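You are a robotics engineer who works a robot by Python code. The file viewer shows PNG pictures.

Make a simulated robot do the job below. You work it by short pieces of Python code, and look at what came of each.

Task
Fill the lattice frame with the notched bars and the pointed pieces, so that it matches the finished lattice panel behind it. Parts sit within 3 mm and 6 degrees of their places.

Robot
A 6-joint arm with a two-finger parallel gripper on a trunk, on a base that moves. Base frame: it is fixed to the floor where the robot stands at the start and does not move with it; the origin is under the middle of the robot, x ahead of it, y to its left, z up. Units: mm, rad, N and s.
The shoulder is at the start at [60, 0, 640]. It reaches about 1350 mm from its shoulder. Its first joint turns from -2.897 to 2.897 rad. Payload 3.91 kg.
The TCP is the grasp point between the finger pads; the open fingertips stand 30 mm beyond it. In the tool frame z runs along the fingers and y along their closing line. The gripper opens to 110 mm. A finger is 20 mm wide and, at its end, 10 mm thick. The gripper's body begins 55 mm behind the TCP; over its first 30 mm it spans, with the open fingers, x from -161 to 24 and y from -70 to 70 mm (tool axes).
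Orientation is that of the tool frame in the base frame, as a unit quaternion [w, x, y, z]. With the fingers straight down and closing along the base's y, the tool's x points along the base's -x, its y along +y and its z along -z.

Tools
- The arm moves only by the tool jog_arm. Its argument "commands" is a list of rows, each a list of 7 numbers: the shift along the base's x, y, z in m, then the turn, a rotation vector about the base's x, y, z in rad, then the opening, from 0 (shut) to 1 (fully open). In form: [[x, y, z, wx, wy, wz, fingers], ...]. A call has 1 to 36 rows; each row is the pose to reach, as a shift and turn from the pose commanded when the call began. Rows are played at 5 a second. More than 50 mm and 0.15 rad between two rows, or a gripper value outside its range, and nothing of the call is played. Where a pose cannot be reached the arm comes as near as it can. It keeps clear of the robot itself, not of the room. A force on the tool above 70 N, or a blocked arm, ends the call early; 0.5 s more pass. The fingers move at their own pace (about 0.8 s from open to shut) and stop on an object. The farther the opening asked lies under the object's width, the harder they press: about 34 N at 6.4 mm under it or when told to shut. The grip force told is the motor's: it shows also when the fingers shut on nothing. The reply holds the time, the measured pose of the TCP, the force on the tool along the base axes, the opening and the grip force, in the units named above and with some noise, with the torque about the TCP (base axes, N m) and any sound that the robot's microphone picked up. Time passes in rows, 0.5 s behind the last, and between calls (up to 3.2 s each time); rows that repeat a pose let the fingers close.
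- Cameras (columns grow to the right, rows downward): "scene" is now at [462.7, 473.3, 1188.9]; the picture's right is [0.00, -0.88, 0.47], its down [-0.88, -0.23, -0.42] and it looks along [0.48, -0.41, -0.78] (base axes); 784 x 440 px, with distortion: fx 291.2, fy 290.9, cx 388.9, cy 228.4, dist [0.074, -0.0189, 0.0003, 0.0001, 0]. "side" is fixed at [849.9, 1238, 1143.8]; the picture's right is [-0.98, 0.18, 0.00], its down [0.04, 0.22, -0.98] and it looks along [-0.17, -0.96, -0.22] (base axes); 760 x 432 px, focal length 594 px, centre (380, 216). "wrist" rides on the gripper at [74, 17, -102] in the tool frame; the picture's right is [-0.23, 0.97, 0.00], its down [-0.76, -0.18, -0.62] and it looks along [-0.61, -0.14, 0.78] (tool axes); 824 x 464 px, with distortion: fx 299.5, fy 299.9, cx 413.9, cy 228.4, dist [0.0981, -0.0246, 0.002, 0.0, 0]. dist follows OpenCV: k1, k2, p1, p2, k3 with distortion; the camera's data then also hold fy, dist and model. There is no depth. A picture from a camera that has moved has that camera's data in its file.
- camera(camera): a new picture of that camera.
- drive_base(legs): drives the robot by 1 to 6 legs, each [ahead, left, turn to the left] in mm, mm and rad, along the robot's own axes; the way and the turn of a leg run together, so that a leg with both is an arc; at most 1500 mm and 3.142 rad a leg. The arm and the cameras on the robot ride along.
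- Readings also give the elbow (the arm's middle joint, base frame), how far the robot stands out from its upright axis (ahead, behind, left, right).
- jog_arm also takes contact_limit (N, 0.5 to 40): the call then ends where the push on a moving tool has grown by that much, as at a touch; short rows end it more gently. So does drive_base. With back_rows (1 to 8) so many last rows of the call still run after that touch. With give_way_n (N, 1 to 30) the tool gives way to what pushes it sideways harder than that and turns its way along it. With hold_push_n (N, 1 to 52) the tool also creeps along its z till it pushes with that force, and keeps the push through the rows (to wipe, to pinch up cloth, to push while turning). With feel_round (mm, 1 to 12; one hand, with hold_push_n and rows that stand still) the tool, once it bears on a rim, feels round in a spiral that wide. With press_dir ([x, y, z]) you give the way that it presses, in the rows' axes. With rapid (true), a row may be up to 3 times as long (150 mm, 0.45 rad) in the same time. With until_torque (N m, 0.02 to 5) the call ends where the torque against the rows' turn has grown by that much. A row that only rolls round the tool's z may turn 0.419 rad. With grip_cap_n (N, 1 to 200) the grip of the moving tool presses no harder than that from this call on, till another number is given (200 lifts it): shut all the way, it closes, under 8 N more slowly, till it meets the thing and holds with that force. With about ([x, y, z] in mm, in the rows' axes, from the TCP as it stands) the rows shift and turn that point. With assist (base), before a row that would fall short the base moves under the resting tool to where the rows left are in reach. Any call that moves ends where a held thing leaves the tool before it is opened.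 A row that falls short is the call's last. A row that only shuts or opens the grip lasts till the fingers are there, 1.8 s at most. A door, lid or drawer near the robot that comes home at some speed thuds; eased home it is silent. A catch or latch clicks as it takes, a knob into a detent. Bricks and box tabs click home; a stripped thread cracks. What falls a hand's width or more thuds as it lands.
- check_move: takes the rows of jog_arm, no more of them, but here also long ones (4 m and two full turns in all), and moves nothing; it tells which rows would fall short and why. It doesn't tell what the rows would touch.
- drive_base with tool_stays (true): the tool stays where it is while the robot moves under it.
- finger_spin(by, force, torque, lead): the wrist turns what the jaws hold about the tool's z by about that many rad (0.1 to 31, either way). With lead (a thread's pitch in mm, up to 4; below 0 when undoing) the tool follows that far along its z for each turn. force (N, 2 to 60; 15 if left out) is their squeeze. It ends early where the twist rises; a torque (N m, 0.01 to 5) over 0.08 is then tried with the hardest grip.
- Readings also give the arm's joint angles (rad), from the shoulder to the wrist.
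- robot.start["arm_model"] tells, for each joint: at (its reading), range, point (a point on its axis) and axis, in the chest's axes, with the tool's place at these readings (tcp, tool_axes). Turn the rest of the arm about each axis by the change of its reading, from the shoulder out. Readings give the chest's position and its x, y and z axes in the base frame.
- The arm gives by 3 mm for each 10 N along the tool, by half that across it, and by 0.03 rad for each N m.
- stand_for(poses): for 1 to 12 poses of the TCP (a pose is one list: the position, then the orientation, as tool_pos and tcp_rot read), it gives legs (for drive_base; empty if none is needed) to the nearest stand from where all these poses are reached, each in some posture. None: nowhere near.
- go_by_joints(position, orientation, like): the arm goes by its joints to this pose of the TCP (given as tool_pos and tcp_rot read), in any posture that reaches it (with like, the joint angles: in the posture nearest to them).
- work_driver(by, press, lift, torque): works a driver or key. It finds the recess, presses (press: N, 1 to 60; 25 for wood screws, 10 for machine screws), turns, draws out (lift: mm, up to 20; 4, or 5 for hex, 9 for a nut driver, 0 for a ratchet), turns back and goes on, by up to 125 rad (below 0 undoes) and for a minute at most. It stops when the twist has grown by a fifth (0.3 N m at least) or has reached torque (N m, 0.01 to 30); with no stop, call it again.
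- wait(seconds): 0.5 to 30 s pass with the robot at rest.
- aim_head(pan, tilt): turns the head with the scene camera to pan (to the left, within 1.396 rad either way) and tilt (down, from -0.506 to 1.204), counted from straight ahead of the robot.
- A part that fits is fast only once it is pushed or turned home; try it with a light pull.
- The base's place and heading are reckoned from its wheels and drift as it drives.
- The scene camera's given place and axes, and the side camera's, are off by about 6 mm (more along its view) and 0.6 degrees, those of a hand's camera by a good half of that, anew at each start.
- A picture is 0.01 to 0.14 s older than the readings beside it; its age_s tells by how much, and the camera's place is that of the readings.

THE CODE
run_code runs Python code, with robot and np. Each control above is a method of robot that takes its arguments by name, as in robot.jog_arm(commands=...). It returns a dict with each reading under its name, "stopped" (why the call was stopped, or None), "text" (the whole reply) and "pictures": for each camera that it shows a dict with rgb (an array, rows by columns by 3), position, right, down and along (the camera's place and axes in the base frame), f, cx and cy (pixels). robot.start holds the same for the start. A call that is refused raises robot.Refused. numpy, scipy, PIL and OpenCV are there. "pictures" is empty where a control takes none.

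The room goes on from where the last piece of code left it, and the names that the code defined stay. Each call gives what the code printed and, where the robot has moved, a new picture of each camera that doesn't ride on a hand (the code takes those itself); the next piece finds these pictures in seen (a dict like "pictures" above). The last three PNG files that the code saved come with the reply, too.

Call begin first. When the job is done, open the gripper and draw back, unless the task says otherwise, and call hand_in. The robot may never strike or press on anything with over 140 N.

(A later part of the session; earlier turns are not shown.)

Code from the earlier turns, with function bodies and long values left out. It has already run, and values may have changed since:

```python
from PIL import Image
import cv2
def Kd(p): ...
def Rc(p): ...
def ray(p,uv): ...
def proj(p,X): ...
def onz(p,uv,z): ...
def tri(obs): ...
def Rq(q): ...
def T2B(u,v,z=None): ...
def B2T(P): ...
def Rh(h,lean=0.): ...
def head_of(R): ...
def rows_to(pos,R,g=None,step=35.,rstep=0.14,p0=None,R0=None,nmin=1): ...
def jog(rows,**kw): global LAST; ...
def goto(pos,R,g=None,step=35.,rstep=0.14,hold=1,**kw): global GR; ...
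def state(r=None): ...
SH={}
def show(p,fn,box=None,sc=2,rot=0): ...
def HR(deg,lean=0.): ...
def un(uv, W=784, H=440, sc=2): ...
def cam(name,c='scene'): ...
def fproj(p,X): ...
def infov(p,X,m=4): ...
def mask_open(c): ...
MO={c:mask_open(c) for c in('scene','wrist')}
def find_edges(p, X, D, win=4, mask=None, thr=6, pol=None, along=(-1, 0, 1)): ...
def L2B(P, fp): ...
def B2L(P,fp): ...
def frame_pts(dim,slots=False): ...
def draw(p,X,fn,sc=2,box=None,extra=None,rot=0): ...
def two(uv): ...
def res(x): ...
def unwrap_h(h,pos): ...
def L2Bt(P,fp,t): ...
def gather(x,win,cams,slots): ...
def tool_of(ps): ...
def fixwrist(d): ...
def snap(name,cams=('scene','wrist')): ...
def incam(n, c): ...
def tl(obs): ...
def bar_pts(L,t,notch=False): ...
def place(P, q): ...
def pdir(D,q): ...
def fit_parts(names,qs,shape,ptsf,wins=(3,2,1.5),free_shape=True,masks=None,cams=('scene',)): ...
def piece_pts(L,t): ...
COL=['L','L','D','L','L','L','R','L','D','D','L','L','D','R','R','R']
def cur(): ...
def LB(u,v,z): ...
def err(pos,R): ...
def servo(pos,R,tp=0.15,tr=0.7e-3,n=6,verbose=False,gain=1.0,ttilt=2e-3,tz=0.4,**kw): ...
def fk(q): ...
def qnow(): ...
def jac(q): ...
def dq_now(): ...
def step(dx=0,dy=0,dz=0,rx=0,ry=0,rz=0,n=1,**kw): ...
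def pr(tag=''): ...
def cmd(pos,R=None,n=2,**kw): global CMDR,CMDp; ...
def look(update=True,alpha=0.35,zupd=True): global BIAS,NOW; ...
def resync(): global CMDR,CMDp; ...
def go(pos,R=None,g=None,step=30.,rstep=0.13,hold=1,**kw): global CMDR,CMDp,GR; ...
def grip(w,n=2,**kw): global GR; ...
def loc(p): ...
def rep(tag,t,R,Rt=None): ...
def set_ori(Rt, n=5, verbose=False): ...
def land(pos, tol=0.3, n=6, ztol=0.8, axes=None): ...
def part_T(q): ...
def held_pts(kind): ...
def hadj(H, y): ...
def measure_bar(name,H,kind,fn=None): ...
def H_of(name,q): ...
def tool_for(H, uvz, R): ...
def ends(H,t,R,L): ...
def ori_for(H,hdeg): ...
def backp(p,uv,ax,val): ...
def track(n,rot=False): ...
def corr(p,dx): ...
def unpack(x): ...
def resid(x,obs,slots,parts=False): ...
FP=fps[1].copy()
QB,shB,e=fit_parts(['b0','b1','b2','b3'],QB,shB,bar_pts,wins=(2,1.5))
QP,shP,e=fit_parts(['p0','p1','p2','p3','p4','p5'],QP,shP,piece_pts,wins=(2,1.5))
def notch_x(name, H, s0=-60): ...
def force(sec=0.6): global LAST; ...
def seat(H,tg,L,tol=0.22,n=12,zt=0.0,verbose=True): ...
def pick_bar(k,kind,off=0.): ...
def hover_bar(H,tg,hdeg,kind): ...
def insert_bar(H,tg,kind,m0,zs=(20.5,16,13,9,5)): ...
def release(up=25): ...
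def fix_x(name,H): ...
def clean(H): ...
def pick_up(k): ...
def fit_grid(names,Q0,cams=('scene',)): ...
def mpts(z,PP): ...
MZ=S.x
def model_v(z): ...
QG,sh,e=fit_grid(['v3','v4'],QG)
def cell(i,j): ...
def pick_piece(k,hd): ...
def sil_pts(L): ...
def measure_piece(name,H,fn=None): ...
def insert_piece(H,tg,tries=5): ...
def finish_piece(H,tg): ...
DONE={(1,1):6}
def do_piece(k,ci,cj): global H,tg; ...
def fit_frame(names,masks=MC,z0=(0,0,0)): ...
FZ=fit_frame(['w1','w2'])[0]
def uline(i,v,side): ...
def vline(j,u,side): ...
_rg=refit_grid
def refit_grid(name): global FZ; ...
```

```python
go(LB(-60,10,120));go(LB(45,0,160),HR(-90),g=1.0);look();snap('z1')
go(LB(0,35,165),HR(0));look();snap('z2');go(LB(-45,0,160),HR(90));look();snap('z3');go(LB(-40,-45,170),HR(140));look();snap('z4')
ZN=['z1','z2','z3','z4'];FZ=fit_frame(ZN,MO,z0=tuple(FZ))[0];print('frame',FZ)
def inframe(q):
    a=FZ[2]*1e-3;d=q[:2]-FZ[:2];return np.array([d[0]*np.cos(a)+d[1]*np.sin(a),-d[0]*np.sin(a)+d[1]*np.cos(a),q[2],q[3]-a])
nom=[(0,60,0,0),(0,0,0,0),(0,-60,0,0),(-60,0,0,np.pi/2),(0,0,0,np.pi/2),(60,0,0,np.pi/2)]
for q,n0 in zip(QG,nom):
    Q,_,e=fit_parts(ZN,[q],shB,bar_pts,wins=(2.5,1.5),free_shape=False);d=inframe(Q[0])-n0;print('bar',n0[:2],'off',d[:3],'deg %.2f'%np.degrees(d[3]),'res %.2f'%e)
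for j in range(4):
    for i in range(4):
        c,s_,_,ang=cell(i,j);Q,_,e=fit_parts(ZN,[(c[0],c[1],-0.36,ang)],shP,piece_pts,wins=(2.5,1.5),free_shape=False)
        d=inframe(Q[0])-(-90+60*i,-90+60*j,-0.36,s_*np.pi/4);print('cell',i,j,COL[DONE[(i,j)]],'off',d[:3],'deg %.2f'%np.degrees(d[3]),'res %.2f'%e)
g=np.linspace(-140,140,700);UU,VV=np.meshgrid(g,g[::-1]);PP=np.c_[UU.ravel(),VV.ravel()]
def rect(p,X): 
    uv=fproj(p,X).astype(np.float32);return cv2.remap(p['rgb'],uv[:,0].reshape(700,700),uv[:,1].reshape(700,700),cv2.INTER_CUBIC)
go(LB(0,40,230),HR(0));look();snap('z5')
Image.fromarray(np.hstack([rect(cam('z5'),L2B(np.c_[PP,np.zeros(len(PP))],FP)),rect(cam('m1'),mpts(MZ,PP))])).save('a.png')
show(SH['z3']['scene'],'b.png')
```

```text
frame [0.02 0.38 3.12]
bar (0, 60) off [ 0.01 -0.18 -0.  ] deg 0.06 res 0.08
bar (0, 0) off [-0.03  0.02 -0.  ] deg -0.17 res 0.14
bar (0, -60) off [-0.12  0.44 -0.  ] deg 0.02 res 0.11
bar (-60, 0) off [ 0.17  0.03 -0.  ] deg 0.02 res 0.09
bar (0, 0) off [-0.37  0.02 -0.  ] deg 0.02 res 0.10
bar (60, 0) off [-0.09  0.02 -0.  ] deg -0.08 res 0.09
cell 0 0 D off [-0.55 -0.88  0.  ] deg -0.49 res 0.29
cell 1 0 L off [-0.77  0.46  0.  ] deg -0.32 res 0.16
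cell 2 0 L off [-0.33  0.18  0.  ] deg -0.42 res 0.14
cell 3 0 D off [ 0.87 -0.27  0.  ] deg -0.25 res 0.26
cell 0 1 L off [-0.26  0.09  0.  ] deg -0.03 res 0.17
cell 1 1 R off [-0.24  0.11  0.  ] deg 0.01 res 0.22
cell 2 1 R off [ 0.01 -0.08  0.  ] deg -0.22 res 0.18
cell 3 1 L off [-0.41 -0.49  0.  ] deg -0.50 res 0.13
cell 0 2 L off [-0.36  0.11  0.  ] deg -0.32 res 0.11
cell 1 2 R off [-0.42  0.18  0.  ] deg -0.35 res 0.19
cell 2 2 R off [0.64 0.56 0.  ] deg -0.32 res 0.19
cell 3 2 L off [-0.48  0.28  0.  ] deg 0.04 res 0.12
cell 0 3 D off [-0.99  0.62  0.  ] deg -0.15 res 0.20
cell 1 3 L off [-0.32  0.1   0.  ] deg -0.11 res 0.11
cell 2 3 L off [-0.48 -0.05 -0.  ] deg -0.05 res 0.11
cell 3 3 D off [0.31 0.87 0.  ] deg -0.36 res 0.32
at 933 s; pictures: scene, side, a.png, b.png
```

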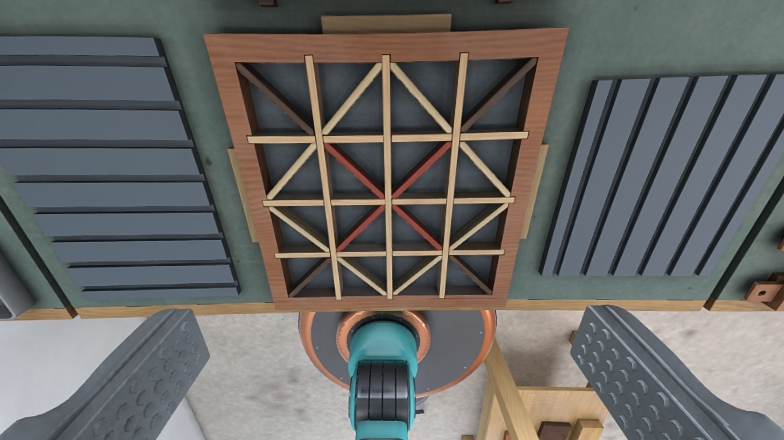

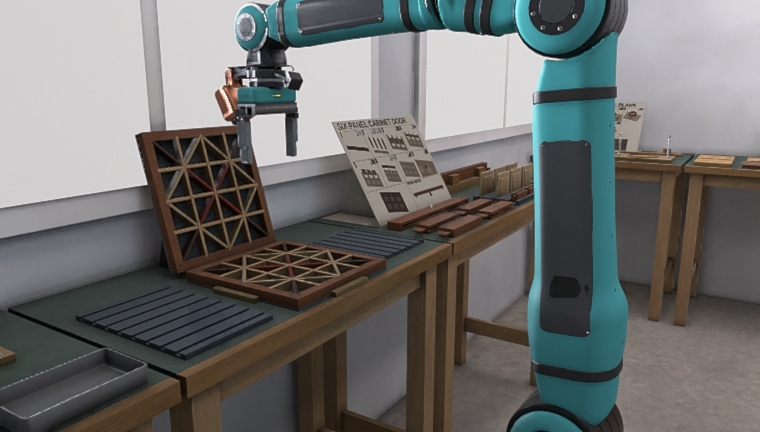

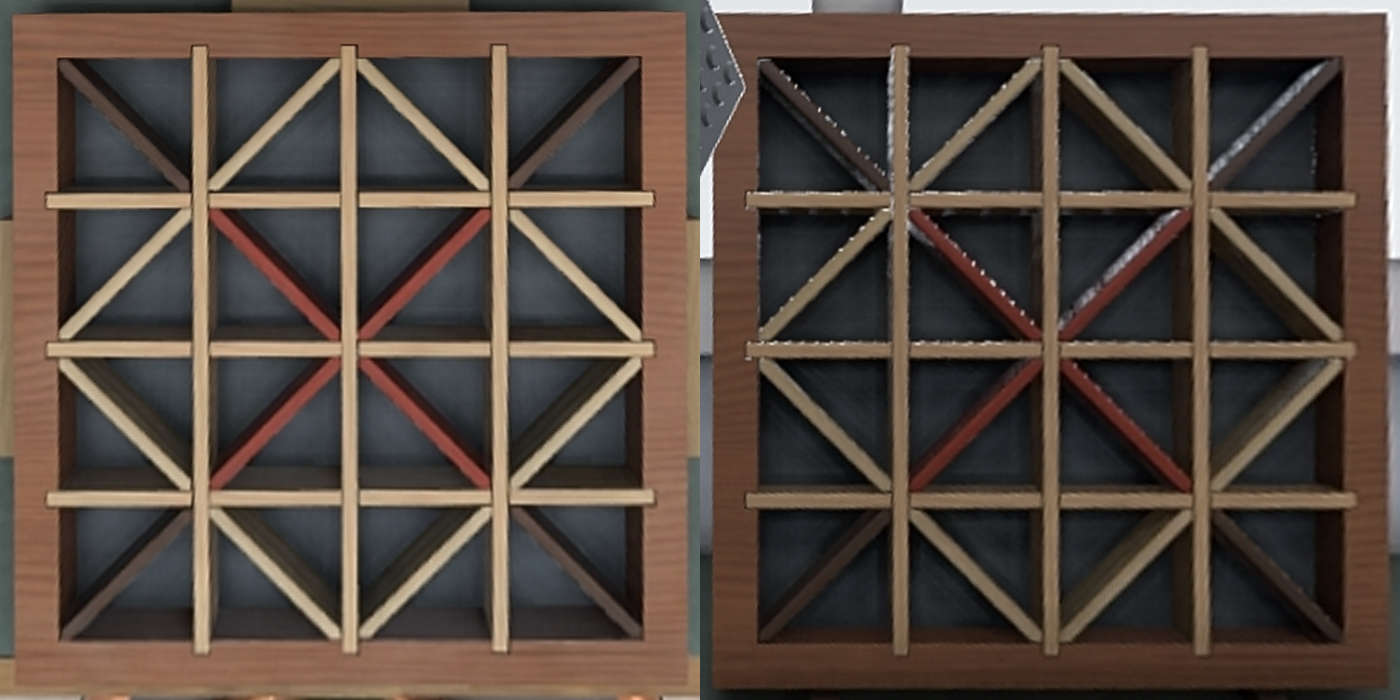

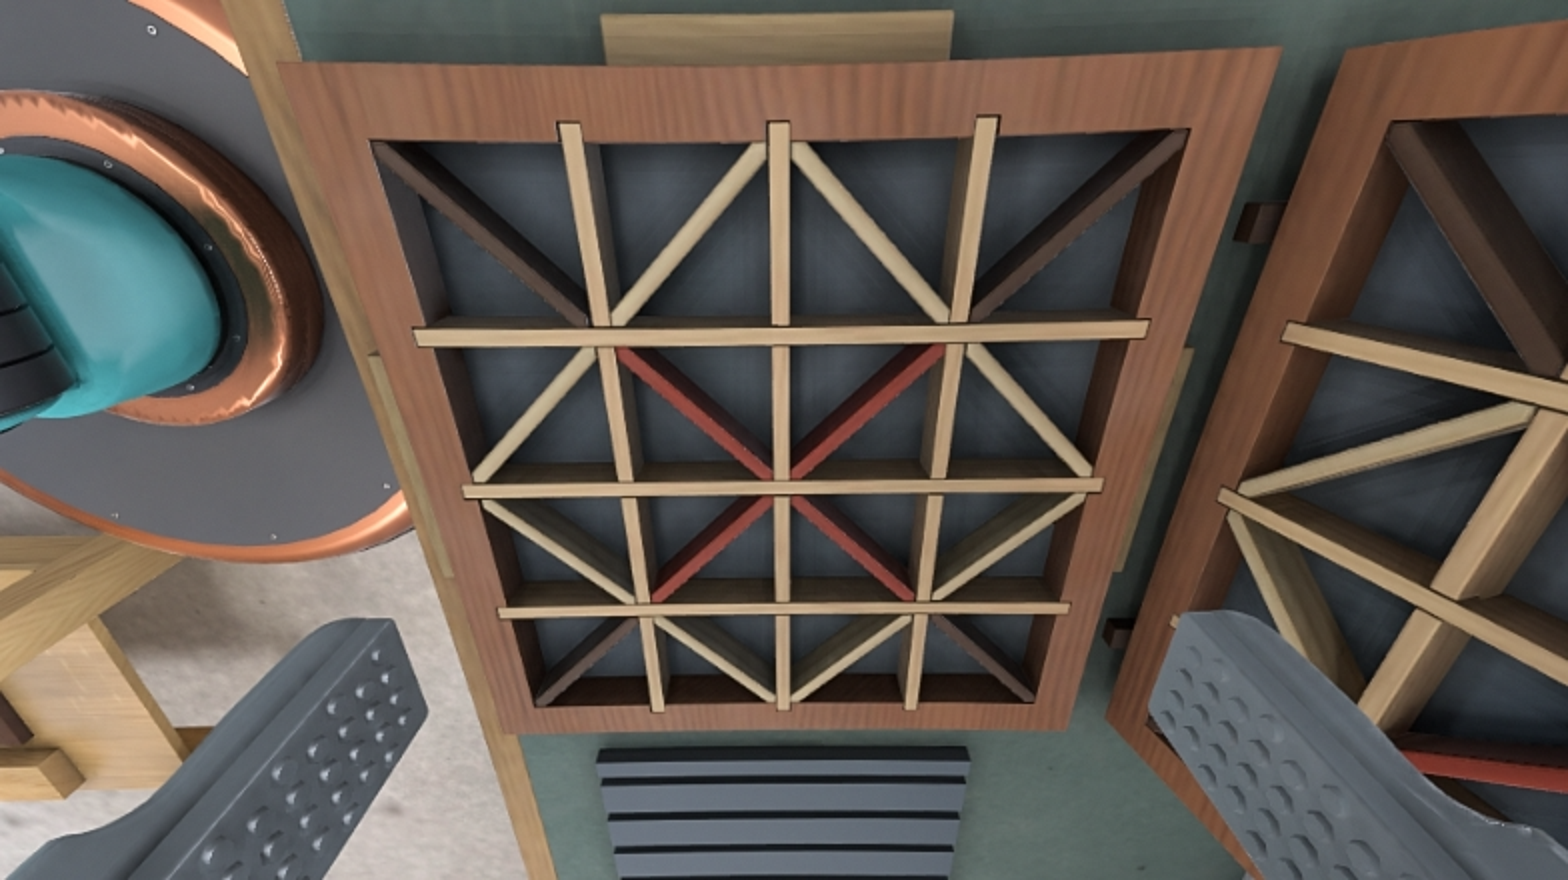

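```python
zz=[]
for q in QG:
    Q,sh,e=fit_parts(ZN,[q],shB,bar_pts,wins=(3,2,1.5),free_shape=True);zz.append(Q[0,2])
print('bar tops',np.array(zz))
for j in range(4):
    row=[]
    for i in range(4):
        c,s_,_,ang=cell(i,j);Q,sh,e=fit_parts(ZN,[(c[0],c[1],-0.36,ang)],shP,piece_pts,wins=(3,2,1.5),free_shape=True);row.append(Q[0,2])
    print('piece tops, row',j,np.array(row))
go(LB(0,-60,320),HR(0),g=1.0);LAST=robot.wait(seconds=2);state()
```

```text
bar tops [ 0.03  0.05  0.06 -0.04 -0.05 -0.01]
piece tops, row 0 [ 0.07 -0.15 -0.14  0.02]
piece tops, row 1 [-0.22  0.   -0.08 -0.11]
piece tops, row 2 [-0.28 -0.17 -0.05 -0.32]
piece tops, row 3 [-0.23 -0.31 -0.32 -0.02]
T [   1.1   -60.05 1119.9 ] h_rel 0.1 z-axis [-0.008, -0.003, -1.0] F [0.0, -0.1, 0.5] w 109.9 gf 0.1 q [0.794, -0.176, 0.0, 1.656, -0.003, 1.663, -0.042] t 936.2
at 936 s; pictures: scene, side
```

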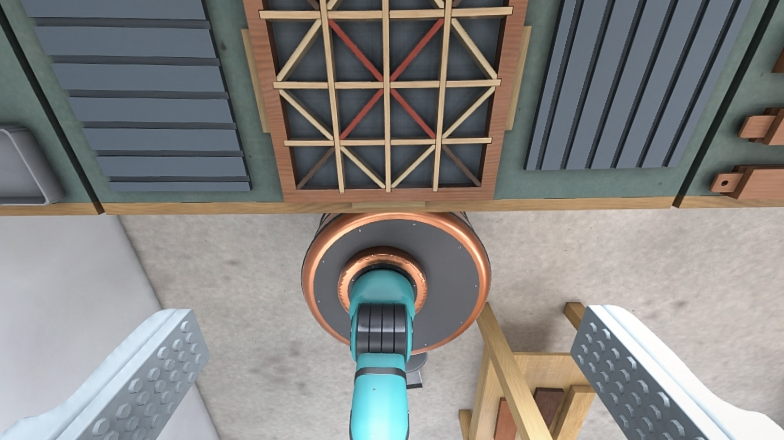

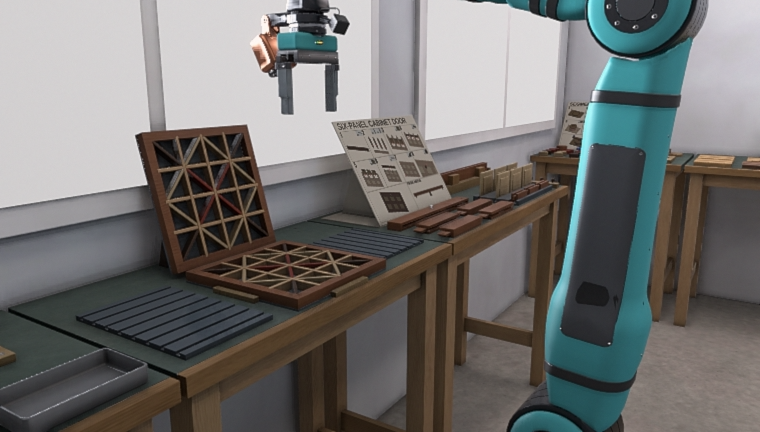

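Request:
hand_in()

```text
Handed in.
```

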